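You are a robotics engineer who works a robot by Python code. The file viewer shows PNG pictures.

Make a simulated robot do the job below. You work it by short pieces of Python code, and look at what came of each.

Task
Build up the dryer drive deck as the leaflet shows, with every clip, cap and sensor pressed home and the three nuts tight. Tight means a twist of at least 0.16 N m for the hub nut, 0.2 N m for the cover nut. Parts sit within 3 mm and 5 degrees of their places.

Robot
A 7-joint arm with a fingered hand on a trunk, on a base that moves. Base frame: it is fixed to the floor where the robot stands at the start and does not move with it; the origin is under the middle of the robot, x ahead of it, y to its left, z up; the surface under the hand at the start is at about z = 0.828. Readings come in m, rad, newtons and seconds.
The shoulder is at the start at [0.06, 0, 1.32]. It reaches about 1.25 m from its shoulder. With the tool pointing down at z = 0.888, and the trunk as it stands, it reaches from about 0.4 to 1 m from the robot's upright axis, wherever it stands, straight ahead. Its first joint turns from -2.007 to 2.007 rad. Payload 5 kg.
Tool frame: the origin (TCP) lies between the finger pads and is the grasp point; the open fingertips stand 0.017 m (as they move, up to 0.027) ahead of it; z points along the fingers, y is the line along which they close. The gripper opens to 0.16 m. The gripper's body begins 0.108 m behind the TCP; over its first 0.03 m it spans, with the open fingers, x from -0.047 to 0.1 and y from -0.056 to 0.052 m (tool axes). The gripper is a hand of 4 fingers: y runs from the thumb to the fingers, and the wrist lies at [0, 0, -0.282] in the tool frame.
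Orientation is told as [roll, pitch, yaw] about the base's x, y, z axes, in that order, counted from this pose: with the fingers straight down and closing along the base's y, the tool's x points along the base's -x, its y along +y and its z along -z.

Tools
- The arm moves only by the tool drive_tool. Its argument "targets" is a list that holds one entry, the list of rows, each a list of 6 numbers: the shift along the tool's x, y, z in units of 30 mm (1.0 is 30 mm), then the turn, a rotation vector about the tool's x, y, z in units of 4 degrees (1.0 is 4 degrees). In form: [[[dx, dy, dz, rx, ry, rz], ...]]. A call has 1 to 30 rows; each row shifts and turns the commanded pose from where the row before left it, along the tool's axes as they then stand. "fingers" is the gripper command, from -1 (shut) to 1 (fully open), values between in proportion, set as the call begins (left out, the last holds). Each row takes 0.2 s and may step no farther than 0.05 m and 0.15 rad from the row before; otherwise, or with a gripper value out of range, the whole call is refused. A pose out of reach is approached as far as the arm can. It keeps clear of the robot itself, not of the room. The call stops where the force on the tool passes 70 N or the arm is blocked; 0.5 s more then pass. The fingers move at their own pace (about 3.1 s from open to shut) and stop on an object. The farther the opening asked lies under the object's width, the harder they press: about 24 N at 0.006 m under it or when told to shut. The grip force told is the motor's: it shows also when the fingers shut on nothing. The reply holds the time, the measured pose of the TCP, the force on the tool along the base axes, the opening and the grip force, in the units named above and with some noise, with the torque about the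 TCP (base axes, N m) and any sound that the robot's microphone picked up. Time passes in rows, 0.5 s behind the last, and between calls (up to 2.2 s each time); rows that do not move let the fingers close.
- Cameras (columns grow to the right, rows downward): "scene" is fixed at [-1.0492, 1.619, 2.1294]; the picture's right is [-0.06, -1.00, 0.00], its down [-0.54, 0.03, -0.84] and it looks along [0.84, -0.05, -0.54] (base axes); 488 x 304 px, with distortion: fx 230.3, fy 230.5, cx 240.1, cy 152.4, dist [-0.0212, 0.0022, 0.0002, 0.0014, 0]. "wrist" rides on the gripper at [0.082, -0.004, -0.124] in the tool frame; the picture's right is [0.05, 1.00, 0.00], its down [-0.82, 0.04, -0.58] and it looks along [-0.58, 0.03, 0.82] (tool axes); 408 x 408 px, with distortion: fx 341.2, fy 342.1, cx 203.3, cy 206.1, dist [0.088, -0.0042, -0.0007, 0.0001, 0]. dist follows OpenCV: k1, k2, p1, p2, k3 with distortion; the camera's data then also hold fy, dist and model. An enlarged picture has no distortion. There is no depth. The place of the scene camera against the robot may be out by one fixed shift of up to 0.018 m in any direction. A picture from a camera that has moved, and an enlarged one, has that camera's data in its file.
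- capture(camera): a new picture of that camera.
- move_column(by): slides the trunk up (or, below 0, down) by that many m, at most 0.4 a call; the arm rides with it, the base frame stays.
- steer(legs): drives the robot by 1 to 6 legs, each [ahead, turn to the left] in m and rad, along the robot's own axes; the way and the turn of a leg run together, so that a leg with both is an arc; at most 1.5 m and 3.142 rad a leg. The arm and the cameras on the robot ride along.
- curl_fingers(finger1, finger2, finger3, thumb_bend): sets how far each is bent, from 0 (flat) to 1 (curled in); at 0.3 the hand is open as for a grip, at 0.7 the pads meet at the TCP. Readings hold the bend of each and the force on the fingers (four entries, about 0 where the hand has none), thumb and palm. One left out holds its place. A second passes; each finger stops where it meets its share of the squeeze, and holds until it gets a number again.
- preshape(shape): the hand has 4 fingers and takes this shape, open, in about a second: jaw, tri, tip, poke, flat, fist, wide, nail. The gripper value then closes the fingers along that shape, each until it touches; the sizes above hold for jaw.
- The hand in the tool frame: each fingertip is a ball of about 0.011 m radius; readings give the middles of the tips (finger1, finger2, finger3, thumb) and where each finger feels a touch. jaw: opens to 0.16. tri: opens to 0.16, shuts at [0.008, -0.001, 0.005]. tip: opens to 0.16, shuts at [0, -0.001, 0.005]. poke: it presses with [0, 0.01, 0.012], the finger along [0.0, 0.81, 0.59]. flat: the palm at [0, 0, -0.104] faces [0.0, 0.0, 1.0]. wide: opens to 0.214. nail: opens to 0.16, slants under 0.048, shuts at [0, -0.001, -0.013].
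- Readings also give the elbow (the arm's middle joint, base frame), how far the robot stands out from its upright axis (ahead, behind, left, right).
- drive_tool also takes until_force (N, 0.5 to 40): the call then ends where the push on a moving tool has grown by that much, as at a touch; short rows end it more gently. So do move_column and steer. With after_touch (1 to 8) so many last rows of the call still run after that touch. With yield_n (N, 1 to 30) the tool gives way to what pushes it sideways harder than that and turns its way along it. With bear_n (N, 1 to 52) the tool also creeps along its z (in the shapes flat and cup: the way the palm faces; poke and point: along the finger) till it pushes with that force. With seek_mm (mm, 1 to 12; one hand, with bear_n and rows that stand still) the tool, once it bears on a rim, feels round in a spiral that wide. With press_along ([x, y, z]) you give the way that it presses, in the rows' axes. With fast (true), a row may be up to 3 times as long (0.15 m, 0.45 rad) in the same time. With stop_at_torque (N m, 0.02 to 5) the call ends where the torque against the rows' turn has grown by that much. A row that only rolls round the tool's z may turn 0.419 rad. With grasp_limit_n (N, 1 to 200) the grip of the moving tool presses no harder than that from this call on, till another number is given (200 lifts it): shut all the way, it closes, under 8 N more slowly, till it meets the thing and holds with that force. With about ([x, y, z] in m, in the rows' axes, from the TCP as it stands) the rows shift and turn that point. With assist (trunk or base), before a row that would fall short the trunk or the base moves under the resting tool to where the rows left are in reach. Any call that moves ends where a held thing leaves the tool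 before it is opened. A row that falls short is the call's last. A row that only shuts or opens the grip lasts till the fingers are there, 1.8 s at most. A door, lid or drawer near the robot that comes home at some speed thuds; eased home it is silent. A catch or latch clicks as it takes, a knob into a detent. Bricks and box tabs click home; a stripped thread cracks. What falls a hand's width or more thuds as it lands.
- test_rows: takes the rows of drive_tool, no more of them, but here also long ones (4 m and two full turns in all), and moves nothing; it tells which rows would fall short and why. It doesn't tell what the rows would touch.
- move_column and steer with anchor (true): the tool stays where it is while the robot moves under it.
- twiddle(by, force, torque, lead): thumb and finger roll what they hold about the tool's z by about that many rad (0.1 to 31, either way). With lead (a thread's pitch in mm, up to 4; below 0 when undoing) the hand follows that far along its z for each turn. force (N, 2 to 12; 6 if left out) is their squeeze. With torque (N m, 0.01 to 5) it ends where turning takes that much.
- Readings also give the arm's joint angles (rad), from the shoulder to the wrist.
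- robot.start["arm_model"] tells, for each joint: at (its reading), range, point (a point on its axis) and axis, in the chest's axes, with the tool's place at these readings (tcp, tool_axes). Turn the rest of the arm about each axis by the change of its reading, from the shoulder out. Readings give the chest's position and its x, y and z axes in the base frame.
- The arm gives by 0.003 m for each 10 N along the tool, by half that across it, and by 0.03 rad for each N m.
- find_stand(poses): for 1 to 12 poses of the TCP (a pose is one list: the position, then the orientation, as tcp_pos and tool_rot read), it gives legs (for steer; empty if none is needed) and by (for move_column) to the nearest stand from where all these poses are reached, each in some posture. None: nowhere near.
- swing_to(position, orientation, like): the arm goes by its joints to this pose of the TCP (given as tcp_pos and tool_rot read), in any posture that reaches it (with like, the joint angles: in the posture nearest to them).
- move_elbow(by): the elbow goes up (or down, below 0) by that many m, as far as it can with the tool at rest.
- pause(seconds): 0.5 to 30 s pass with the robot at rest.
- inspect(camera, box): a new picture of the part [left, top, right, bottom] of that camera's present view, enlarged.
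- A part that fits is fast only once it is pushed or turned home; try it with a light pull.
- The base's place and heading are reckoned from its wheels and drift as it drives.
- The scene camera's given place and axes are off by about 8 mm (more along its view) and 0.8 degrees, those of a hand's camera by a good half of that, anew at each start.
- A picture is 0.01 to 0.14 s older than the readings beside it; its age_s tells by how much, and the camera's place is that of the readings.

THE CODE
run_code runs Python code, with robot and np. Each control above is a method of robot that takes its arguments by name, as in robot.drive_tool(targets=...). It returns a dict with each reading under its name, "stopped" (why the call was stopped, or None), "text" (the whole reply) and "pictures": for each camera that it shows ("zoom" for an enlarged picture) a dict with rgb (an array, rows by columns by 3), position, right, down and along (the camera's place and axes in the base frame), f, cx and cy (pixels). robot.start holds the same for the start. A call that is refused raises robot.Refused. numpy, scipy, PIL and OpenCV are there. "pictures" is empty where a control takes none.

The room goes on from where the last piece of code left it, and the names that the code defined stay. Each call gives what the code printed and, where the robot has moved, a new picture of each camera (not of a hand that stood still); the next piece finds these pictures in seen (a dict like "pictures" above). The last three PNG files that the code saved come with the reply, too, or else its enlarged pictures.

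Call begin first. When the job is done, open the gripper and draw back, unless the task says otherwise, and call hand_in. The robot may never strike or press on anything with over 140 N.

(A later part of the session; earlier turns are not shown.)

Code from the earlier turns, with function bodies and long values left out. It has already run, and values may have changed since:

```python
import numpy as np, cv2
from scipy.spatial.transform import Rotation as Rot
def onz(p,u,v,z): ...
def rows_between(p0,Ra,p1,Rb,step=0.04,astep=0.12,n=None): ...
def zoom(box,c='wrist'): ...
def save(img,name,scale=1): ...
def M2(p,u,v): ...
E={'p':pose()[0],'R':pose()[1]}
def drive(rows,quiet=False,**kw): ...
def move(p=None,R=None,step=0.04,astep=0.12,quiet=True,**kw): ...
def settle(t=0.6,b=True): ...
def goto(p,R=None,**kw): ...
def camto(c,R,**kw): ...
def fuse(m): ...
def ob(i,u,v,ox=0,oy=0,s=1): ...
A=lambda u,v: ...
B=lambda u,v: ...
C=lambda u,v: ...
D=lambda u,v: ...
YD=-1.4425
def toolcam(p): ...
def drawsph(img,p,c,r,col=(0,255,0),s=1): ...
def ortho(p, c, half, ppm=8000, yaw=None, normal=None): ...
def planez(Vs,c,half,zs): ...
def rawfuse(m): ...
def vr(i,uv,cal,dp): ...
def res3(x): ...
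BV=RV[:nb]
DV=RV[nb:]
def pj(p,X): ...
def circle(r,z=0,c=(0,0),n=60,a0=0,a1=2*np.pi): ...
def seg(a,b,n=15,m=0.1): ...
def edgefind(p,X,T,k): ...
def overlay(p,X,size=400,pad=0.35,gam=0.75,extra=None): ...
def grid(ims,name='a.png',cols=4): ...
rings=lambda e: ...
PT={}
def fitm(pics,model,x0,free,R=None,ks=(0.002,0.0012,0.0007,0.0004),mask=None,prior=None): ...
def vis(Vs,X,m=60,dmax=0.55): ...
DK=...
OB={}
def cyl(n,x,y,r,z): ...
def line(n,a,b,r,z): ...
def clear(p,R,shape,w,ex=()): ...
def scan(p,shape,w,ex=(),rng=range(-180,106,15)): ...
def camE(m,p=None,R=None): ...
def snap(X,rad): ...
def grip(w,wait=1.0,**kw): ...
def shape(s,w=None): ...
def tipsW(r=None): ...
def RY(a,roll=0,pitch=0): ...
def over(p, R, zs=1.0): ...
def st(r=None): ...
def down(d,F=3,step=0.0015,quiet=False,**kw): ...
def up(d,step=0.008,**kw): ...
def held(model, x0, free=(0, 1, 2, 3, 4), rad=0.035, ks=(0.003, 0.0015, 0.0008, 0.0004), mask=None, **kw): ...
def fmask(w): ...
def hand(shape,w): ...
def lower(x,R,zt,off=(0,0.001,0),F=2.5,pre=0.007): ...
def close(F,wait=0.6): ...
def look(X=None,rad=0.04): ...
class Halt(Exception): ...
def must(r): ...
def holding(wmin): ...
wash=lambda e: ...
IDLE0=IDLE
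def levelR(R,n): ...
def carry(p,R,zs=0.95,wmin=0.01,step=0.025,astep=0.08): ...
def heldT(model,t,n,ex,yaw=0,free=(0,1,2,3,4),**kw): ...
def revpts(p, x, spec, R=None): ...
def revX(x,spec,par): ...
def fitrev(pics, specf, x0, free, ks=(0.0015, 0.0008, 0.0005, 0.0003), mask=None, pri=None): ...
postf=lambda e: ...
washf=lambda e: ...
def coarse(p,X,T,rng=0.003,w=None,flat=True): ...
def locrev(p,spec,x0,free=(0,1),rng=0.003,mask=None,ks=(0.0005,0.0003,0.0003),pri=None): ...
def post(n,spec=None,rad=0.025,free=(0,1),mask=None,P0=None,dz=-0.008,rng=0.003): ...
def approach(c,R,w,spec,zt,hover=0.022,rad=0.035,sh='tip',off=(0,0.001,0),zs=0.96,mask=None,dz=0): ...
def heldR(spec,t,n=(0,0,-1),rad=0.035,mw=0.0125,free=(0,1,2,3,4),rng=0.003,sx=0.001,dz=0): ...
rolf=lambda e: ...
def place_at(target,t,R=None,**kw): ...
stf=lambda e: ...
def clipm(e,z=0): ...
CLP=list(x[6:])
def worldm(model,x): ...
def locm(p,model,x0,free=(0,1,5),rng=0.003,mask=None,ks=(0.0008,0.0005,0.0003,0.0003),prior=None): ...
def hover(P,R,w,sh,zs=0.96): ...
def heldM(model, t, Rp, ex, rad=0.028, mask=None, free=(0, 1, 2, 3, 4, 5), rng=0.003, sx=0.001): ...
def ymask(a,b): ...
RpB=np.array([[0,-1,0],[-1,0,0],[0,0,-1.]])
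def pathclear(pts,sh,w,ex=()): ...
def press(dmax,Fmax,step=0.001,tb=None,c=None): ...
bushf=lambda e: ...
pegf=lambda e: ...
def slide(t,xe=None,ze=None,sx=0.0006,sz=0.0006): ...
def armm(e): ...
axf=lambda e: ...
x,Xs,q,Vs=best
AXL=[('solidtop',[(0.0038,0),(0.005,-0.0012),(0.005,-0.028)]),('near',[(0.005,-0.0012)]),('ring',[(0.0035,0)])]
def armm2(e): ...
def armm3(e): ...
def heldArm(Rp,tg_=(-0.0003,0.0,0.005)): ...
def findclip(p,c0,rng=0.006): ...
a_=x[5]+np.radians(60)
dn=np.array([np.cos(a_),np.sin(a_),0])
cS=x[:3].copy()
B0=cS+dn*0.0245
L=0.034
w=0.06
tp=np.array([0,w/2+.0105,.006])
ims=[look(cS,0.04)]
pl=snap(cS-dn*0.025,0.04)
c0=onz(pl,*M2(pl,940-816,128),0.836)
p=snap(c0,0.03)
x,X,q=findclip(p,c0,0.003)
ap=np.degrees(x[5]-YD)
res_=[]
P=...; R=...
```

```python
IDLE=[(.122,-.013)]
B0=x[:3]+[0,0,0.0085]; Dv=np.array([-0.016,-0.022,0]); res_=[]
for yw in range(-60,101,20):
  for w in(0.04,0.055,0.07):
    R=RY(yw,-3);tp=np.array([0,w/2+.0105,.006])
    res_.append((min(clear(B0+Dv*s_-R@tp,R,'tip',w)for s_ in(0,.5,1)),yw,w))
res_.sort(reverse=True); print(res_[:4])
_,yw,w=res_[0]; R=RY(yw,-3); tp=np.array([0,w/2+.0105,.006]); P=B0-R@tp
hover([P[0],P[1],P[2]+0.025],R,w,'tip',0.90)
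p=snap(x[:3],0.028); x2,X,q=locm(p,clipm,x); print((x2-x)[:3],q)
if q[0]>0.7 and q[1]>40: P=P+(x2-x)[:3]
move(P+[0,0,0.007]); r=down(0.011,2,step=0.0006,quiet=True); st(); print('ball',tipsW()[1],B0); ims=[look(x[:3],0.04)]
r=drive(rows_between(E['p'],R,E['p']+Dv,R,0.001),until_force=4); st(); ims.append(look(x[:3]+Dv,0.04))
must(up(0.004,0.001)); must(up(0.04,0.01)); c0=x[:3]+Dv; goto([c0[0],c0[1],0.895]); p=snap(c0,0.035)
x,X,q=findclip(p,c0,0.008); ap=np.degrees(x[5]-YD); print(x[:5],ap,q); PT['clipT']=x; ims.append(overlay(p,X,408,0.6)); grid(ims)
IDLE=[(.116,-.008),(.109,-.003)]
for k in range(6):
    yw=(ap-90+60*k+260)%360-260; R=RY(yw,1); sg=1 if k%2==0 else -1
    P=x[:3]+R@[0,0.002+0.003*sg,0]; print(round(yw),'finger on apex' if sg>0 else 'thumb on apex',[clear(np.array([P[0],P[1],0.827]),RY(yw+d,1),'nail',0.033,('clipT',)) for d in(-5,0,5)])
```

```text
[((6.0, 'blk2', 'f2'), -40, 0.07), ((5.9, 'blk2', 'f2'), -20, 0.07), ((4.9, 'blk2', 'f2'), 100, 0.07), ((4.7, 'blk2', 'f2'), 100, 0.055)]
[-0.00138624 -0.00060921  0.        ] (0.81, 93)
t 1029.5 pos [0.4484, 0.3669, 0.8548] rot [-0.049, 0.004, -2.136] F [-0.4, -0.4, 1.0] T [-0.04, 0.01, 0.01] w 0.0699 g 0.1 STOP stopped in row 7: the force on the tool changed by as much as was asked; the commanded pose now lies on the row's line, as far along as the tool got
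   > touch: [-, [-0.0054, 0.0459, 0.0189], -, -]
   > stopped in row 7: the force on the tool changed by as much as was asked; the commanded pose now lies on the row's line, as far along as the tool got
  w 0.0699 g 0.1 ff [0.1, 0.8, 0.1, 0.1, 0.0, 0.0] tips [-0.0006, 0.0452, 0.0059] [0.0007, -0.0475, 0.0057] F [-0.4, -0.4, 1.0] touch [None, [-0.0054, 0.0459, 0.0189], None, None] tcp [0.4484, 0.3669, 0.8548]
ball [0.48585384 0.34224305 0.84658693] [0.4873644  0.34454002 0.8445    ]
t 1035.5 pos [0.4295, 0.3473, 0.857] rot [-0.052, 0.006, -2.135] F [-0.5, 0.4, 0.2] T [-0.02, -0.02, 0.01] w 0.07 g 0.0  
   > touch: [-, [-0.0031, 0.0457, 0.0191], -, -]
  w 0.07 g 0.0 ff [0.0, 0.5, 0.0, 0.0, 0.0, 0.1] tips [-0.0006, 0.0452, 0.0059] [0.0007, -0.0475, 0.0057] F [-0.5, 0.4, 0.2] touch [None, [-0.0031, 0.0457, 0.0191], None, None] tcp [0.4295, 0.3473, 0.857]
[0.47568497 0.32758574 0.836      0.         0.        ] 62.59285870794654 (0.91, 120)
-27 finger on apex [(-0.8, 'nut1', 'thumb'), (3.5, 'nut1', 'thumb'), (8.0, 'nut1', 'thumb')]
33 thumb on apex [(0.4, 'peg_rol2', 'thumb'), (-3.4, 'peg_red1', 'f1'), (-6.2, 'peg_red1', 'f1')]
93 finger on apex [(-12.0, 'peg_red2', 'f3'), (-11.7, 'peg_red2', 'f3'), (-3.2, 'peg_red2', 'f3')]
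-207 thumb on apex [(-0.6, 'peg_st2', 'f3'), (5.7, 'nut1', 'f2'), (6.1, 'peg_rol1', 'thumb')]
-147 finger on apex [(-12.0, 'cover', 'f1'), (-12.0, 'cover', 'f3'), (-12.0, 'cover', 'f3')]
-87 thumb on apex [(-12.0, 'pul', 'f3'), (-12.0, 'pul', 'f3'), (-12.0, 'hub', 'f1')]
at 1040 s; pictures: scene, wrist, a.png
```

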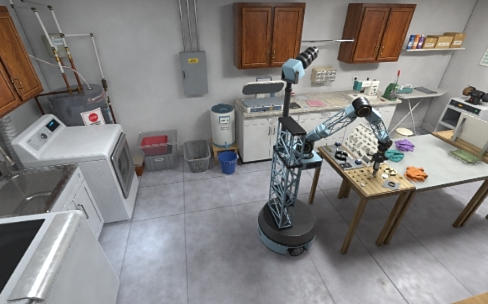

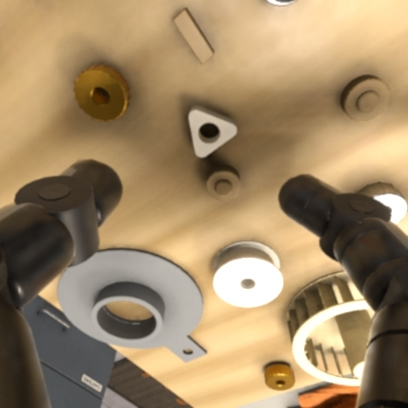

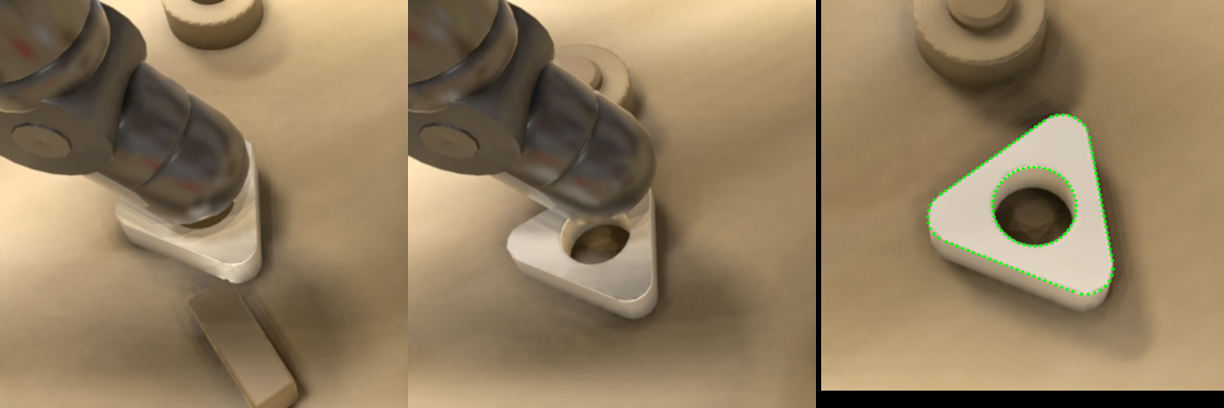

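```python
for yw,sg in((90,-1),(-30,-1),(-150,-1),(30,1),(-90,1),(-210,1)):
    R=RY(yw,1);P=DK['pivot']+R@[0,0.002+0.003*sg,0]; print(yw,sg,clear(np.array([P[0],P[1],0.8505]),R,'nail',0.034,('Dpivot','Darm')))
```

```text
90 -1 (25.3, 'DstudL', 'thumb')
-30 -1 (3.3, 'DpostL', 'f3')
-150 -1 (-12.0, 'housing', 'f1')
30 1 (-4.2, 'DstudL', 'thumb')
-90 1 (7.6, 'DpostL', 'f1')
-210 1 (2.7, 'housing', 'f1')
at 1040 s; pictures: none, as the robot has not moved
```

```python
x0=PT['clipT']; R=RY(-205.5,roll=1.0); OFF=(0,-0.0012,0)
P=x0[:3]+R@OFF; hover([P[0],P[1],0.865],R,0.033,'nail',0.92)
p=snap(x0[:3],0.028); x,X,q=locm(p,clipm,x0); print((x-x0)[:6].round(4),q)
if q[0]<0.6: grid([overlay(p,X)]); raise Halt('fit')
r=lower(x,R,0.8235,off=OFF,F=2.5,pre=0.009)
ims=[look(x[:3],0.03)]
if not r['stopped'] or r['tcp_pos'][2]>0.8292: grid(ims); raise Halt('no touch or early')
close(3,1.5); holding(0.012)
must(up(0.012,0.002)); r=settle(3,False); st(); holding(0.012)
t,Rp,x,p,X=heldM(clipm,[0,0.001,-0.0085],RpB,CLP,mask=ymask(-0.012,0.009),free=(0,1,3,4,5)); ims.append(overlay(p,X,408,0.3)); grid(ims)
```

```text
[-0.0015 -0.0009  0.      0.      0.      0.0056] (0.76, 103)
t 1059.5 pos [0.4753, 0.3273, 0.8267] rot [0.02, 0.002, 1.253] F [0.5, 0.1, 0.4] T [0.0, -0.06, 0.02] w 0.0332 g 0.0 STOP stopped in row 9: the force on the tool changed by as much as was asked; the commanded pose now lies on the row's line, as far along as the tool got
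   > touch: [-, -, -, [-0.0001, -0.029, -0.001]]
   > stopped in row 9: the force on the tool changed by as much as was asked; the commanded pose now lies on the row's line, as far along as the tool got
  w 0.0332 g 0.0 ff [0.1, 0.0, 0.0, 0.0, 1.1, 0.0] tips [0.0004, 0.0268, -0.0123] [0.0006, -0.0295, -0.0146] F [0.5, 0.1, 0.4] touch [None, None, None, [-0.0001, -0.029, -0.001]] tcp [0.4753, 0.3273, 0.8267]
  w 0.021 g 2.8 ff [1.4, 1.6, 1.3, 0.0, 1.6, 0.0] tips [-0.0001, 0.0203, -0.0118] [0.0004, -0.025, -0.0139] F [-1.09, 0.36, 2.82] touch [[0.0307, 0.1125, 0.0037], [-0.0013, 0.0114, -0.0075], [-0.03, 0.1136, 0.0043], [0.0003, -0.0138, -0.0086]] tcp [0.4755, 0.327, 0.8283]
  w 0.021 g 2.5 ff [0.0, 1.7, 0.0, 0.1, 1.6, 0.0] tips [-0.0001, 0.0203, -0.0118] [0.0004, -0.025, -0.0139] F [0.04, 0.05, 0.06] touch [None, [-0.0009, 0.011, -0.0085], None, [0.0001, -0.0139, -0.0091]] tcp [0.4746, 0.327, 0.8382]
  held at [-0.61  1.31 -8.49] normal [ 0.013  0.019 -1.   ] tilt 1.3 x-axis angle from tool y 178.3 (0.9, 80)
at 1068 s; pictures: scene, wrist, a.png
```

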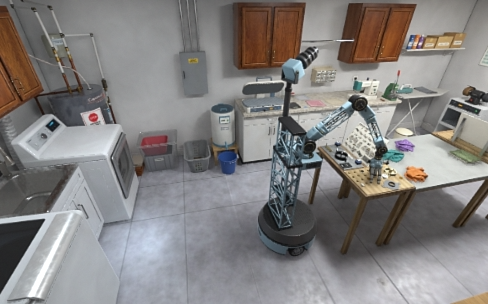

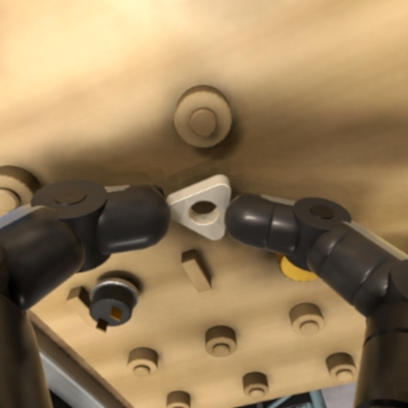

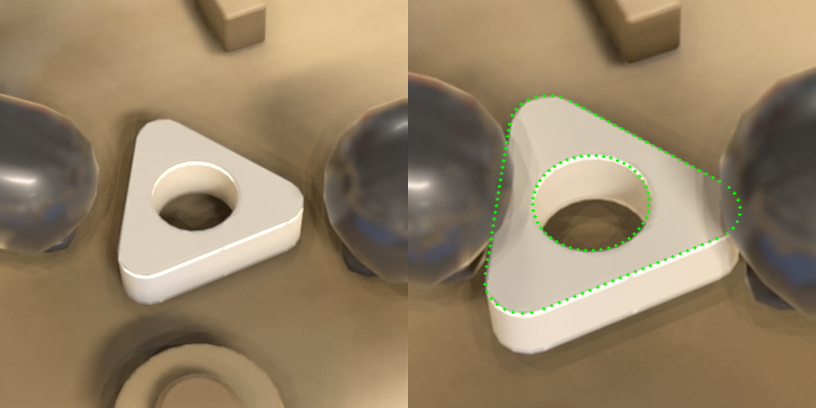

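```python
must(up(0.045,0.01)); holding(0.012)
pts=[([0.45,0.37,0.885],RY(-100,1)),([0.45,0.40,0.885],RY(0,1)),([0.52,0.44,0.90],RY(90,1)),([0.66,0.47,0.92],RY(90,1)),([0.86,0.50,0.92],RY(90,1)),([*DK['pivot'][:2],0.905],RY(90,1))]
pc=pathclear(pts,'nail',0.02); print(pc)
if pc[0]<8: raise Halt('path')
for P,R_ in pts: must(move(P,R_,step=0.018,astep=0.09)); holding(0.012)
must(goto(np.array([*DK['pivot'][:2],0.895]))); st()
t,Rp,x,p,X=heldM(clipm,t,Rp,CLP,mask=ymask(-0.012,0.009),free=(0,1,3,4,5)); ims=[overlay(p,X,408,0.2)]
print('apex dir',np.degrees(x[5]-YD)%120)
POST5=[('solidtop',[(0.0042,0),(0.006,-0.0018),(0.006,-0.011)]),('ring',[(0.0042,0)]),('near',[(0.006,-0.0018)])]
c,p2,X2=post('pivot',POST5,dz=-0.004); ims.append(overlay(p2,X2,408,0.3))
da=(np.degrees(x[5]-YD)+60)%120-60; R=RY(90-da,roll=1.0)
tb=t+[0,0,0.008]
must(place_at(c+[0,0,0.002],tb,R,step=0.008)); holding(0.012)
r=down(0.008,3,step=0.0005); st(); print('bottom rel. post top',(E['p']+E['R']@tb-c)*1000); ims.append(look(c,0.03)); grid(ims)
```

```text
(20.6, 'Dshaft', 'thumb', array([0.787, 0.489, 0.92 ]))
  w 0.021 g 3.3 ff [0.0, 1.4, 0.1, 0.2, 1.5, 0.0] tips [-0.0001, 0.0203, -0.0118] [0.0004, -0.025, -0.0139] F [-0.17, -0.02, -0.3] touch [None, [-0.0016, 0.011, -0.0079], None, [0.0002, -0.0139, -0.0094]] tcp [0.9067, 0.5258, 0.8944]
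  held at [-0.23  0.98 -8.5 ] normal [ 0.024  0.025 -0.999] tilt 2.0 x-axis angle from tool y 178.1 (0.81, 83)
apex dir 118.09261944126528
   pivot off [0.79 1.71 0.  ] (0.83, 120)
t 1096.5 pos [0.9057, 0.5252, 0.8585] rot [0.018, 0.001, 0.155] F [0.1, 0.2, 1.1] T [0.0, -0.01, -0.03] w 0.0194 g 2.9 STOP stopped in row 16: the force on the tool changed by as much as was asked; the commanded pose now lies on the row's line, as far along as the tool got
   > touch: [-, [0.001, 0.0112, -0.0066], -, [-0.0008, -0.0143, -0.0032]]
   > stopped in row 16: the force on the tool changed by as much as was asked; the commanded pose now lies on the row's line, as far along as the tool got
  w 0.0194 g 2.9 ff [0.0, 3.0, 0.0, 0.1, 2.3, 0.0] tips [0.0002, 0.0195, -0.0122] [-0.0001, -0.0239, -0.0141] F [0.1, 0.2, 1.1] touch [None, [0.001, 0.0112, -0.0066], None, [-0.0008, -0.0143, -0.0032]] tcp [0.9057, 0.5252, 0.8585]
bottom rel. post top [-0.72235521 -1.11048927 -5.08262375]
at 1096 s; pictures: scene, wrist, a.png
```

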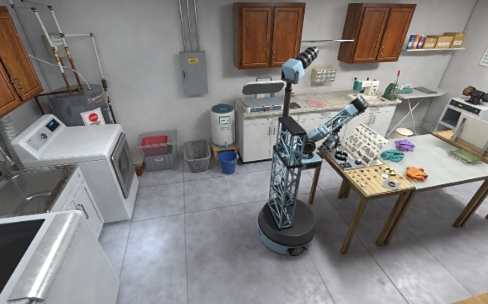

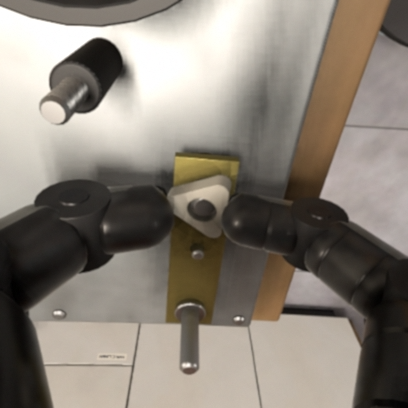

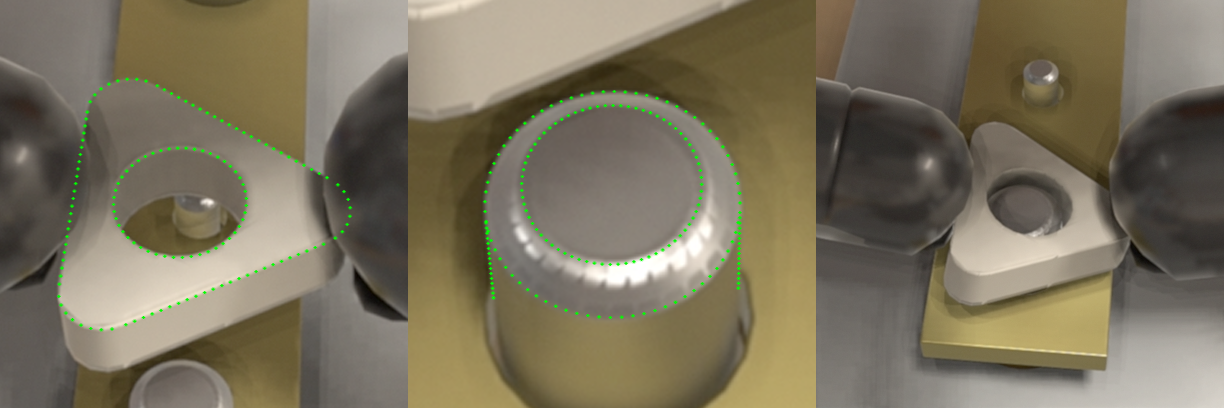

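```python
r=settle(0.5,False); st()
t2,Rp2,x,p,X=heldM(clipm,t+[0,0,0.002],Rp@Rot.from_rotvec([0,0.12,0]).as_matrix(),CLP,mask=ymask(-0.012,0.009),free=(0,1,2,3,4,5)); print('apex dir',np.degrees(x[5]-YD)%120,x[:5])
p2=snap(c,0.02); x2,X2,q=locrev(p2,[('ring',[(0.0042,0)])],c,rng=0.002); print(x2[:3],q)
grid([overlay(p,X,600,0.3,extra=X2)])
```

```text
w 0.0194 g 3.6 ff [0.0, 3.1, 0.1, 0.0, 2.4, 0.0] tips [0.0002, 0.0195, -0.0122] [-0.0001, -0.0239, -0.0141] F [-0.64, 0.27, 1.08] touch [None, [0.0004, 0.0113, -0.0069], None, [-0.0005, -0.0141, -0.0029]] tcp [0.9057, 0.5252, 0.8585]
  held at [ 0.35  0.11 -7.76] normal [-0.063 -0.178 -0.982] tilt 10.9 x-axis angle from tool y 176.6 (0.96, 72)
apex dir 118.92015487596976 [0.90535953 0.52512241 0.86626118 0.18412062 0.09386343]
[0.90551971 0.52609309 0.8641    ] (0.88, 43)
at 1097 s; pictures: scene, wrist, a.png
```

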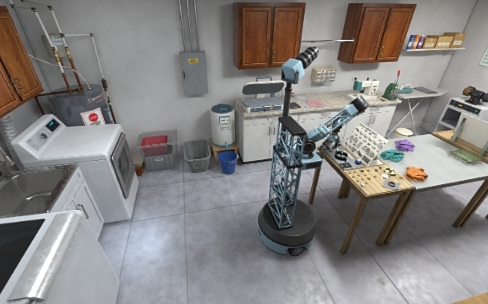

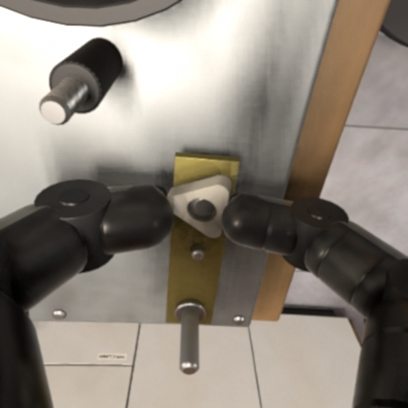

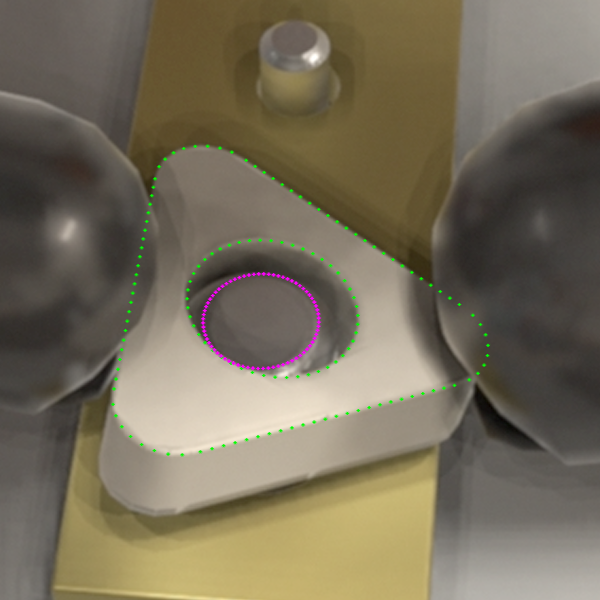

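```python
cc=x[:3].copy(); Rn=levelR(E['R'],Rp2[:,2]); cc2=np.array([x2[0],x2[1],cc[2]-0.0005])
r=move(cc2-Rn@t2,Rn,step=0.001,astep=0.02,until_force=4); r=settle(0.5,False); st()
t3,Rp3,x,p,X=heldM(clipm,t2,Rp2,CLP,mask=ymask(-0.012,0.009),free=(0,1,2,3,4,5)); print('apex dir',np.degrees(x[5]-YD)%120,x[:5]); ims=[overlay(p,X,408,0.3)]
press(0.004,2.5)
t3,Rp3,x,p,X=heldM(clipm,t3,Rp3,CLP,mask=ymask(-0.012,0.009),free=(0,1,2,3,4,5)); print('apex dir',np.degrees(x[5]-YD)%120,x[:5]); ims+=[overlay(p,X,408,0.3)]; grid(ims)
```

```text
w 0.0186 g 2.9 ff [0.0, 3.1, 0.0, 0.0, 2.0, 0.0] tips [-0.0004, 0.0183, -0.0125] [0.0002, -0.0241, -0.0141] F [-1.2, 1.06, 0.03] touch [None, [-0.0002, 0.0102, -0.006], None, [-0.0001, -0.0163, -0.0023]] tcp [0.9081, 0.5249, 0.8597]
  held at [ 1.2  -0.2  -8.51] normal [-0.127 -0.211 -0.969] tilt 14.3 x-axis angle from tool y 175.9 (0.87, 52)
apex dir 118.4395551097361 [0.90465905 0.52576967 0.86650013 0.02350319 0.06999608]
   cmd z 0.8572 tcp z 0.8585 F [-1.24, 0.6, 1.25] w 0.0186 g 3.0 [] 
   cmd z 0.8562 tcp z 0.8564 F [-0.88, 2.34, 1.59] w 0.0191 g 3.0 [] 
   cmd z 0.8552 tcp z 0.8574 F [-0.53, 1.15, 1.07] w 0.0187 g 2.8 [] 
   cmd z 0.8542 tcp z 0.8551 F [-0.43, 0.36, 0.98] w 0.0187 g 2.8 [] 
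  held at [ 1.83 -0.1  -8.63] normal [-0.147 -0.185 -0.972] tilt 13.7 x-axis angle from tool y 177.0 (0.96, 82)
apex dir 119.31437574530057 [ 0.90401623  0.52578576  0.86255781 -0.00558358  0.08549401]
at 1104 s; pictures: scene, wrist, a.png
```

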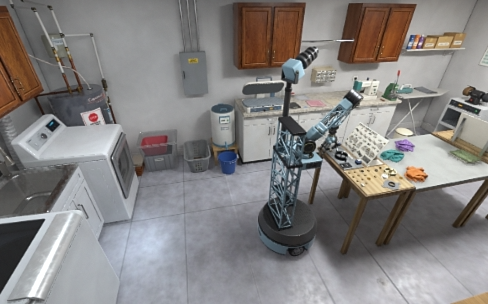

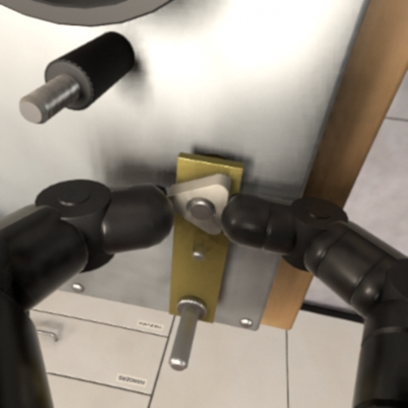

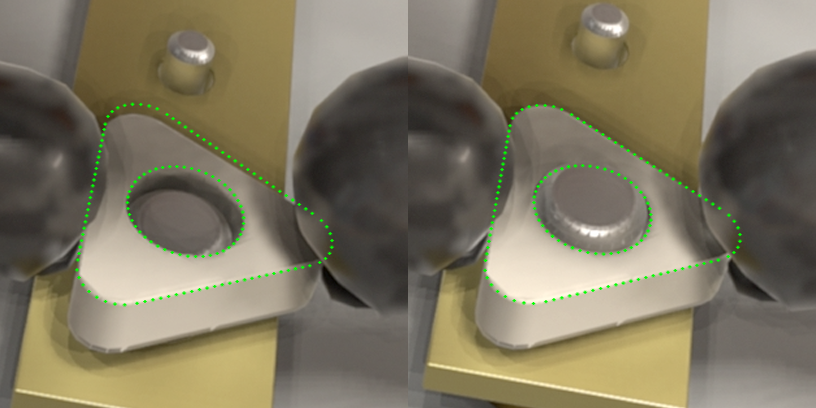

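```python
sn=press(0.006,4.5); print(sn)
t3,Rp3,x,p,X=heldM(clipm,t3,Rp3,CLP,mask=ymask(-0.012,0.009),free=(0,1,2,3,4,5)); print('apex dir',np.degrees(x[5]-YD)%120,x[:5]); st()
grid([overlay(p,X,408,0.3),look(c,0.035)])
```

```text
cmd z 0.8532 tcp z 0.8527 F [-0.57, 0.47, 0.32] w 0.0187 g 3.0 [] 
   cmd z 0.8522 tcp z 0.8529 F [-0.26, 0.34, 0.65] w 0.0186 g 3.0 [] 
   cmd z 0.8512 tcp z 0.8530 F [-1.09, 2.26, 3.41] w 0.0191 g 2.8 ['heard: snap'] 
   cmd z 0.8502 tcp z 0.8527 F [-3.28, 1.15, 5.21] w 0.0193 g 3.7 [] 
True
  held at [ 1.95  0.   -9.13] normal [-0.057 -0.182 -0.982] tilt 11.0 x-axis angle from tool y 177.0 (0.99, 71)
apex dir 119.33611799529098 [ 0.90383419  0.52594264  0.85902715  0.00425367 -0.00536752]
  w 0.0193 g 3.7 ff [0.0, 5.0, 0.0, 0.1, 5.1, 0.0] tips [-0.0006, 0.0191, -0.013] [-0.0007, -0.0228, -0.0139] F [-3.28, 1.15, 5.21] touch [None, [0.0013, 0.0112, -0.0054], None, [-0.001, -0.0151, -0.0022]] tcp [0.9077, 0.5252, 0.8527]
at 1107 s; pictures: scene, wrist, a.png
```

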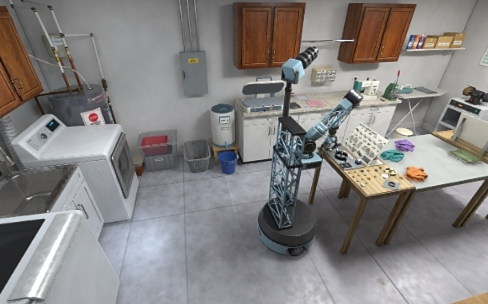

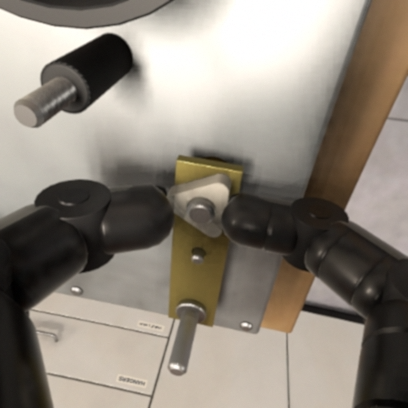

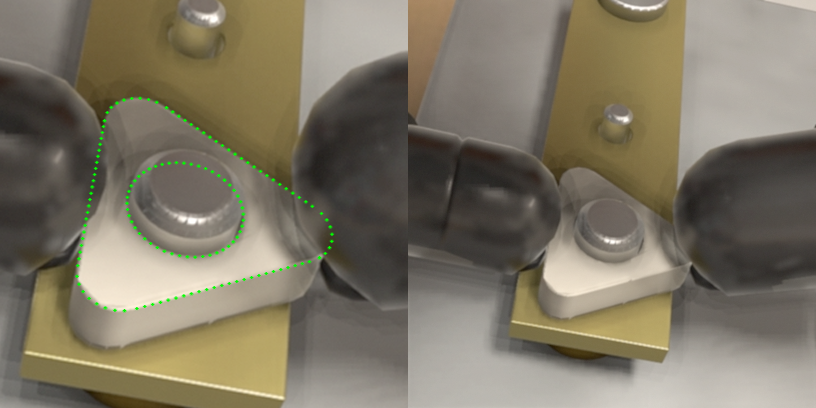

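```python
close(8,0.3); press(0.003,9); up(0.003,0.001); grip(0.038,1.0); must(up(0.06,0.012)); settle(); cyl('Darm',*DK['pivot'][:2],.016,.859)
ims=[look(c,0.035)]
pulf=lambda e:[('solidtop',[(e[0],0),(e[0],-e[2]),(e[0],-e[2]-0.0001)]),('near',[(e[0],-e[3])]),('ring',[(e[1],0)])]
Vs=vis(BV,PT['pul'][:3]); x,Xs,q=fitrev(Vs,pulf,[*PT['pul'][:3],0,0,0.025,0.0055,0.002,0.0195],[0,1,2,5,6,7,8]); print(x.round(4),q); ims.append(overlay(Vs[1],Xs[1],408,0.15,gam=1.6)); grid(ims); PUL=pulf(x[5:]); PT['pul']=x
IDLE=IDLE0
scan([*PT['pul'][:2],.847],'tip',.062,('pul',),range(-240,106,15))
scan([*DK['pad'][:2],.869],'tip',.062,('Daxle','Dpad'),range(-60,106,15))
```

```text
Traceback (most recent call last):
  File "code119", line 2, in <module>
    close(8,0.3); press(0.003,9); up(0.003,0.001); grip(0.038,1.0); must(up(0.06,0.012)); settle(); cyl('Darm',*DK['pivot'][:2],.016,.859)
    ~~~~~^^^^^^^
  File "code46", line 16, in close
    r=drive([[0]*6]*5,fingers=-1,grasp_limit_n=F,quiet=True); r=settle(wait,False); st(); return r
                                                                ~~~~~~^^^^^^^^^^^^
  File "code26", line 32, in settle
    r=upd(robot.pause(seconds=t))
          ~~~~~~~~~~~^^^^^^^^^^^
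Refused: 0.3 is not a number from 0.5 to 30
at 1108 s; pictures: scene, wrist
```

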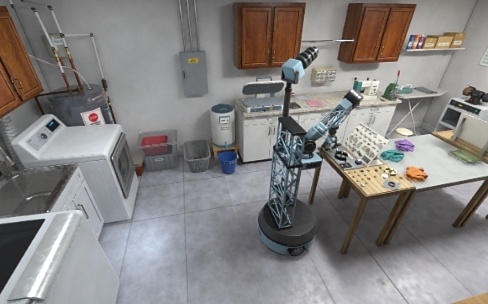

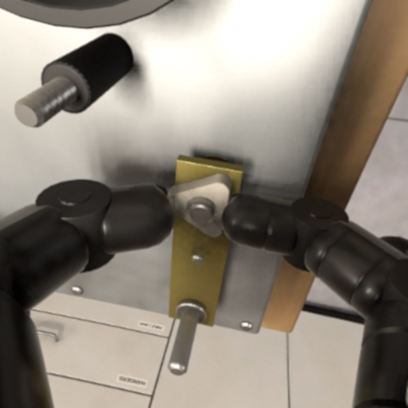

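```python
press(0.003,9); up(0.003,0.001); grip(0.038,1.0); must(up(0.06,0.012)); settle(); cyl('Darm',*DK['pivot'][:2],.016,.859)
ims=[look(c,0.035)]
pulf=lambda e:[('solidtop',[(e[0],0),(e[0],-e[2]),(e[0],-e[2]-0.0001)]),('near',[(e[0],-e[3])]),('ring',[(e[1],0)])]
Vs=vis(BV,PT['pul'][:3]); x,Xs,q=fitrev(Vs,pulf,[*PT['pul'][:3],0,0,0.025,0.0055,0.002,0.0195],[0,1,2,5,6,7,8]); print(x.round(4),q); ims.append(overlay(Vs[1],Xs[1],408,0.15,gam=1.6)); grid(ims); PUL=pulf(x[5:]); PT['pul']=x
IDLE=IDLE0
scan([*PT['pul'][:2],.847],'tip',.062,('pul',),range(-240,106,15))
scan([*DK['pad'][:2],.869],'tip',.062,('Daxle','Dpad'),range(-60,106,15))
```

```text
cmd z 0.8492 tcp z 0.8528 F [-3.51, 1.26, 9.08] w 0.0193 g 7.9 [] 
[ 0.447   0.2183  0.8477  0.      0.      0.025   0.0052 -0.      0.0173] (0.6, 1276)
-240:-13.4 wheel/thumb | -225:-9.2 wheel/thumb | -210:-12.0 cover/f1 | -195:-12.0 cover/f1 | -180:-12.0 cover/f3 | -165:-12.0 cover/f3 | -150:-1.0 cover/f3 | -135:-1.0 cover/f3 | -120:-1.0 wheel/f1 | -105:-12.0 wheel/f1 | -90:-12.0 wheel/f1 | -75:-12.0 wheel/f2 | -60:-12.0 wheel/f2 | -45:-12.0 wheel/f2 | -30:-12.0 wheel/f3 | -15:-11.1 hub/f1 | 0:-2.0 cover/thumb | 15:-11.1 hub/f3 | 30:-6.9 hub/f3 | 45:5.5 peg_rol2/f1 | 60:6.8 peg_rol2/f1 | 75:3.8 wheel/thumb | 90:-6.9 wheel/thumb | 105:-13.0 wheel/thumb
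-60:-4.0 DpostL/f3 | -45:9.4 Darm/thumb | -30:3.4 Darm/thumb | -15:-0.0 Dpin/thumb | 0:-4.1 Dpin/thumb | 15:-0.3 Dpin/thumb | 30:3.1 Darm/thumb | 45:9.0 Darm/thumb | 60:14.7 Darm/thumb | 75:18.7 Darm/thumb | 90:19.5 Darm/f2 | 105:18.4 Darm/f2
at 1115 s; pictures: scene, wrist, a.png
```

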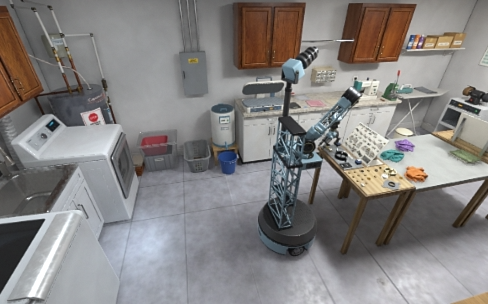

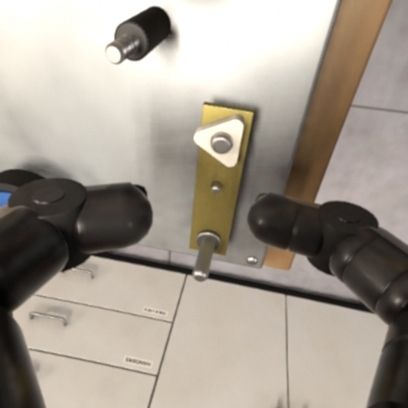

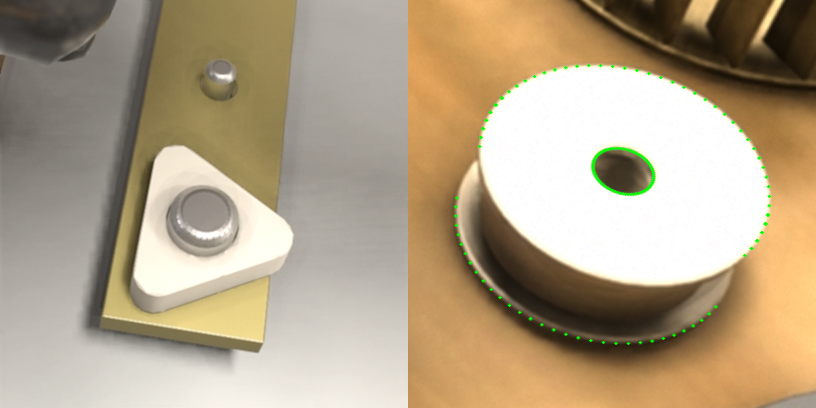

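```python
PUL=[('solidtop',[(0.025,0),(0.025,-0.001),(0.025,-0.0011)]),('near',[(0.025,-0.0185)]),('ring',[(0.0054,0)])]
move([0.8,0.5,0.96],RY(60))
R=RY(55,roll=1.5); x,p,X,q=approach(PT['pul'][:3],R,0.060,PUL,0.847,hover=0.035,rad=0.04,dz=-0.008)
ims=[overlay(p,X,408,0.2)]
if q[0]<0.5: grid(ims); raise Halt('fit')
r=lower(x,R,0.8455); up(0.0005); close(8,1.0); holding(0.03)
must(up(0.008,0.002)); must(up(0.02,0.005)); settle(1.0); st(); holding(0.03); OB.pop('pul')
t,n,x,p,X=heldR(PUL,[0,-0.0005,-0.002],rad=0.04,mw=0.02,dz=-0.008,sx=0.0005); ims.append(overlay(p,X,408,0.2)); grid(ims)
```

```text
off [-1.36  0.03  0.  ] (0.8, 89) w 0.0595 q [0.84, 0.977, 0.819, 1.55, -0.796, 1.004, -2.299]
  w 0.0595 g 0.0 ff [0.1, 0.1, 0.1, 0.1, 1.4, 0.0] tips [-0.0005, 0.0396, 0.0058] [-0.0004, -0.0427, 0.0042] F [0.3, -0.8, 2.2] touch [None, None, None, [-0.004, -0.049, 0.018]] tcp [0.4467, 0.2196, 0.8482]
  w 0.0412 g 7.9 ff [0.0, 8.4, 0.0, 0.0, 6.4, 0.0] tips [0.0005, 0.0289, 0.0066] [0.0002, -0.033, 0.0036] F [-0.17, -0.1, 0.08] touch [None, [0.0009, 0.0244, 0.0037], None, [-0.0007, -0.0249, 0.0008]] tcp [0.4466, 0.2194, 0.848]
  w 0.0408 g 7.7 ff [0.0, 8.4, 0.1, 0.1, 6.2, 0.1] tips [0.0005, 0.0289, 0.0066] [0.0002, -0.033, 0.0036] F [-0.02, 0.17, -0.26] touch [None, [0.0011, 0.024, 0.0038], None, [-0.0012, -0.0249, -0.001]] tcp [0.4472, 0.2194, 0.8765]
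  held at [-0.32 -0.81 -4.95] normal(tool) [ 0.012  0.003 -1.   ] tilt deg 0.7 (0.7, 82)
at 1138 s; pictures: scene, wrist, a.png
```

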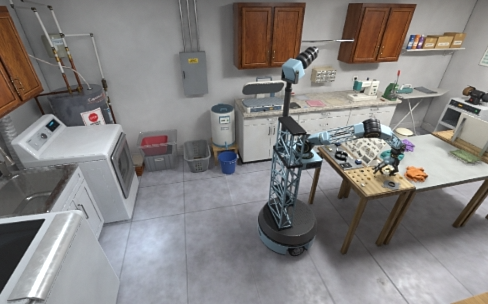

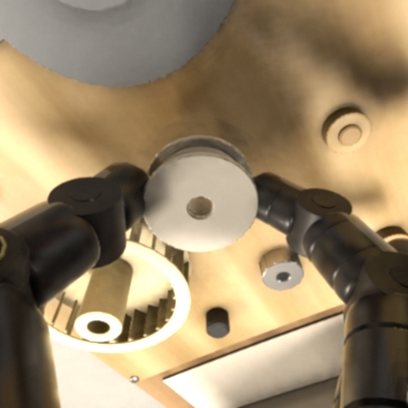

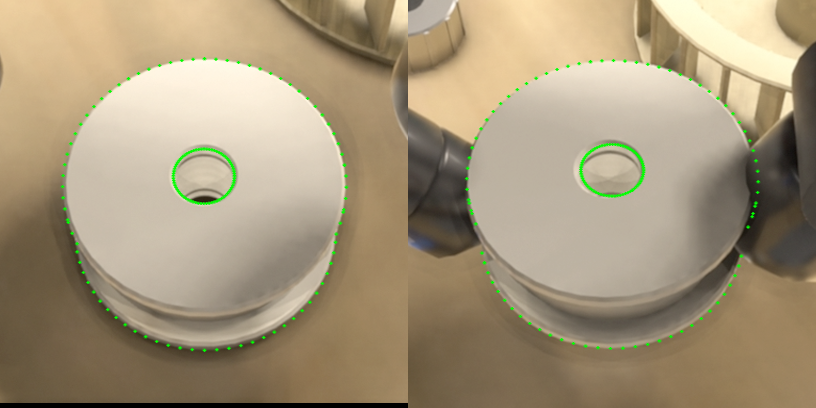

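```python
DK['axle']=np.array([0.9870,0.5362,0.888])
R=RY(70,roll=0.5); must(move([0.46,0.30,0.96],step=0.02)); holding(0.03); carry([0.6,0.45,0.96],R,0.96,0.03,step=0.035); carry([*DK['axle'][:2],0.965],R,0.96,0.03,step=0.035); st()
t,n,x,p,X=heldR(PUL,t,n,rad=0.04,mw=0.02,dz=-0.008,sx=0.0005); ims=[overlay(p,X,408,0.2)]
c,p2,X2=post('axle',AXL,dz=-0.01); ims.append(overlay(p2,X2,408,0.2))
tb=t-n*0.020
must(place_at(c+[0,0,0.003],tb,levelR(R,n),step=0.02))
r=down(0.014,3.5,step=0.0008); st(); print('bottom rel. top',(E['p']+E['R']@tb-c)*1000); ims.append(look(rad=0.045)); grid(ims)
```

```text
w 0.0403 g 8.0 ff [0.0, 7.8, 0.1, 0.1, 6.2, 0.0] tips [0.0005, 0.0289, 0.0066] [0.0002, -0.033, 0.0036] F [-0.14, 0.0, -0.78] touch [None, [0.0006, 0.0237, 0.0039], None, [-0.0013, -0.0252, 0.0001]] tcp [0.9876, 0.5366, 0.9651]
  held at [-1.88 -0.32 -2.91] normal(tool) [ 0.034  0.026 -0.999] tilt deg 2.4 (0.85, 96)
   axle off [ 0.08 -0.18  0.  ] (0.91, 95)
t 1152.4 pos [0.9851, 0.5368, 0.8931] rot [0.024, 0.032, -0.218] F [2.4, -0.8, 0.7] T [0.01, -0.02, 0.02] w 0.0401 g 7.8  
   > touch: [-, [0.0015, 0.0234, 0.0051], -, [-0.0006, -0.0252, 0.0003]]
  w 0.0401 g 7.8 ff [0.0, 8.6, 0.0, 0.0, 6.0, 0.0] tips [0.0005, 0.0289, 0.0066] [0.0002, -0.033, 0.0036] F [2.4, -0.8, 0.7] touch [None, [0.0015, 0.0234, 0.0051], None, [-0.0006, -0.0252, 0.0003]] tcp [0.9851, 0.5368, 0.8931]
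bottom rel. top [  0.   0. -11.]
at 1152 s; pictures: scene, wrist, a.png
```

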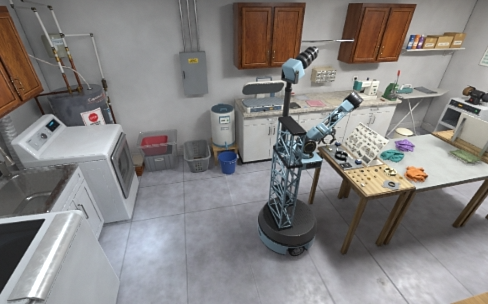

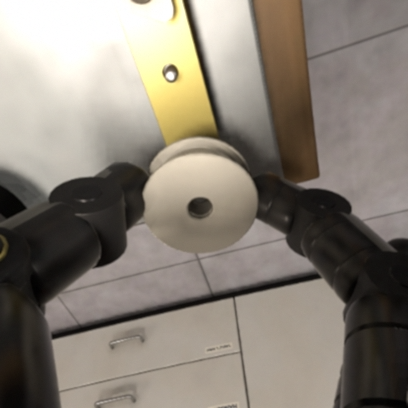

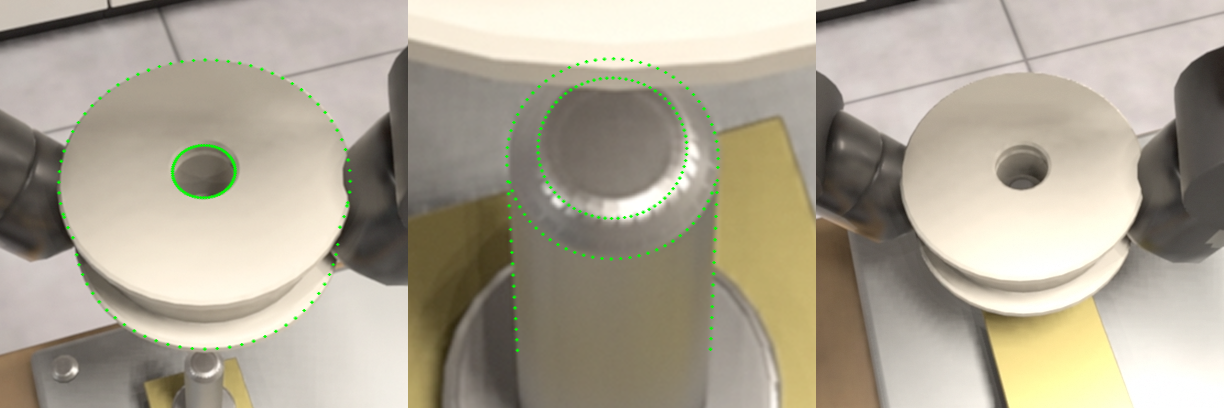

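```python
move(E['p']+[0.001,-0.0003,0])
r=down(0.027,4,step=0.0012,quiet=True); st(); zb=(E['p']+E['R']@tb)[2]; print('bottom z',zb); ims=[look(rad=0.045)]
if zb<0.857:
    grip(0.062,1.0); must(up(0.05,0.012)); settle(); ims.append(look(c-[0,0,0.015],0.045)); cyl('Daxle',*DK['pad'][:2],.0255,.874)
capf=lambda e:[('solid',[(e[0]-e[1],0),(e[0],-e[1]),(e[0],-e[2])]),('near',[(e[0]-e[1],0)])]
Vs=vis(BV+DV,PT['cap'][:3],30); x,Xs,q=fitrev(Vs,capf,[0.578,0.1751,0.844,0,0,0.009,0.002,0.016],[0,1,2,5,6,7]); print(x.round(4),q,len(Vs)); ims.append(overlay(Vs[0],Xs[0],408,0.3)); grid(ims); CAP=capf(x[5:]); PT['cap']=x
scan([*x[:2],.847],'tip',.028,('cap',),range(-240,106,15))
scan([*DK['pad'][:2],.893],'tip',.028,('Daxle','Dpad'),range(-60,106,30))
```

```text
t 1157.7 pos [0.9864, 0.5381, 0.8696] rot [0.024, 0.034, -0.218] F [0.0, -0.2, 2.1] T [0.03, -0.02, 0.07] w 0.0404 g 8.6 STOP stopped in row 23: the force on the tool changed by as much as was asked; the commanded pose now lies on the row's line, as far along as the tool got
   > touch: [-, [0.0013, 0.0231, 0.0058], -, [-0.0007, -0.0249, 0.0021]]
   > stopped in row 23: the force on the tool changed by as much as was asked; the commanded pose now lies on the row's line, as far along as the tool got
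  w 0.0404 g 8.6 ff [0.0, 8.9, 0.0, 0.0, 7.3, 0.0] tips [-0.0007, 0.0284, 0.007] [0.0002, -0.033, 0.0036] F [0.0, -0.2, 2.1] touch [None, [0.0013, 0.0231, 0.0058], None, [-0.0007, -0.0249, 0.0021]] tcp [0.9864, 0.5381, 0.8696]
bottom z 0.8524394732775178
[0.5779 0.1753 0.8442 0.     0.     0.0087 0.0019 0.0153] (0.72, 864) 7
-240:4.8 leaflet/wrist | -225:4.8 leaflet/wrist | -210:-6.8 wheel/f1 | -195:-12.0 wheel/f1 | -180:-12.0 wheel/f2 | -165:-12.0 wheel/f2 | -150:-12.0 wheel/f2 | -135:-12.0 wheel/f2 | -120:-12.0 wheel/f3 | -105:-5.2 wheel/f3 | -90:4.8 leaflet/wrist | -75:-1.3 leaflet/cam | -60:-20.3 leaflet/cam | -45:-5.0 leaflet/cam | -30:4.8 leaflet/wrist | -15:-4.0 wheel/thumb | 0:-10.6 wheel/thumb | 15:-13.8 wheel/thumb | 30:-13.8 wheel/thumb | 45:-10.2 wheel/thumb | 60:-9.1 leaflet/f3 | 75:-3.0 leaflet/f3 | 90:4.8 leaflet/wrist | 105:3.9 peg_rol1/f3
-60:9.1 DpostL/f3 | -30:25.0 Darm/thumb | 0:24.0 Dpin/thumb | 30:25.0 Darm/thumb | 60:26.1 Darm/thumb | 90:26.6 Darm/f2
at 1162 s; pictures: scene, wrist, a.png
```

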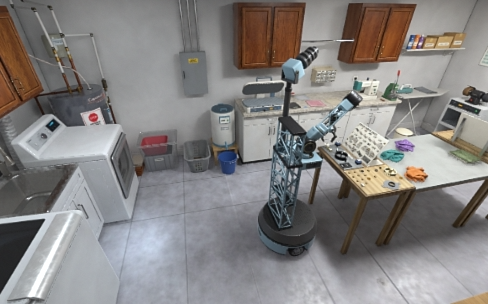

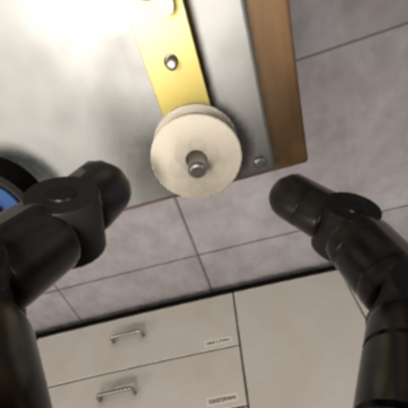

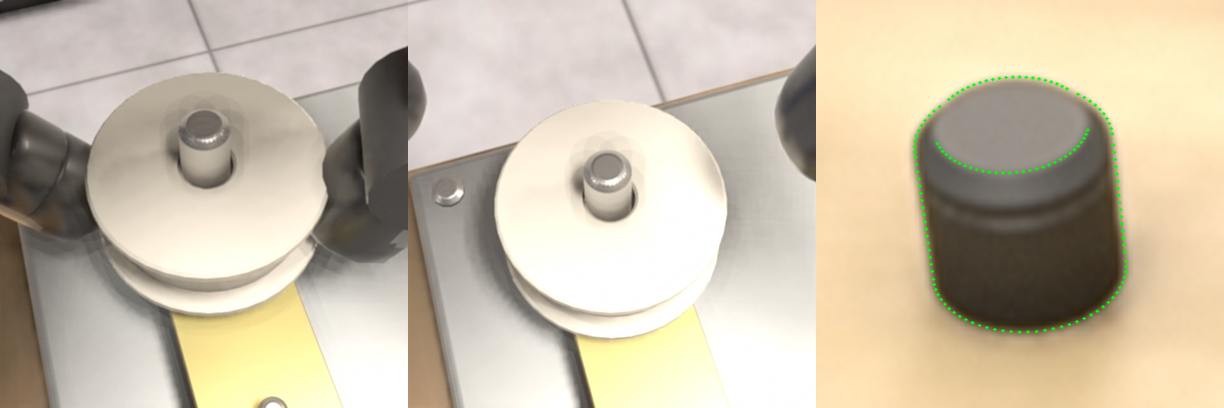

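```python
cp=PT['cap'][:3]
for yw in(85,92,100):
    for pt in(-8,-14): print(yw,pt,[clear(np.array([cp[0],cp[1],z]),RY(yw,1.5,pt),'tip',.028,('cap',)) for z in(.847,.88,.92)])
CAP=capf([0.0086,0.002,0.016])
R=RY(92,1.5,-12); grip(0.028,0.5)
pts=[([0.8,0.5,0.96],RY(80)),([0.55,0.42,0.95],RY(85,0,-6)),([0.54,0.2,0.92],R),([cp[0],cp[1],0.885],R)]
print(pathclear(pts,'tip',0.028))
for P,R_ in pts[:3]: must(move(P,R_,step=0.03))
r=settle(); print(r['joint angles'],r['elbow'],r['tcp_pos'],r['tool_rot'])
z=zoom([335,95,425,175],'scene'); save(z,'a.png',1.8)
```

```text
85 -8 [(6.0, 'peg_rol1', 'f1'), (16.9, 'leaflet', 'f3'), (24.9, 'leaflet', 'f3')]
85 -14 [(3.8, 'peg_rol1', 'f1'), (18.1, 'leaflet', 'f3'), (26.0, 'leaflet', 'f3')]
92 -8 [(8.1, 'hub', 'f1'), (20.7, 'wheel', 'thumb'), (28.4, 'leaflet', 'palm')]
92 -14 [(7.9, 'hub', 'f1'), (21.1, 'wheel', 'thumb'), (36.8, 'leaflet', 'f3')]
100 -8 [(8.9, 'hub', 'f1'), (24.1, 'wheel', 'thumb'), (31.7, 'leaflet', 'wrist')]
100 -14 [(8.5, 'hub', 'f1'), (23.7, 'hub', 'f1'), (46.1, 'leaflet', 'palm')]
(22.6, 'wheel', 'thumb', array([0.571, 0.18 , 0.891]))
[0.867, 1.086, 1.051, 1.468, -0.757, 1.134, -2.908] [0.3103, 0.585, 1.3524] [0.5395, 0.1995, 0.9208] [0.025, -0.209, 0.161]
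at 1172 s; pictures: scene, wrist, a.png
```

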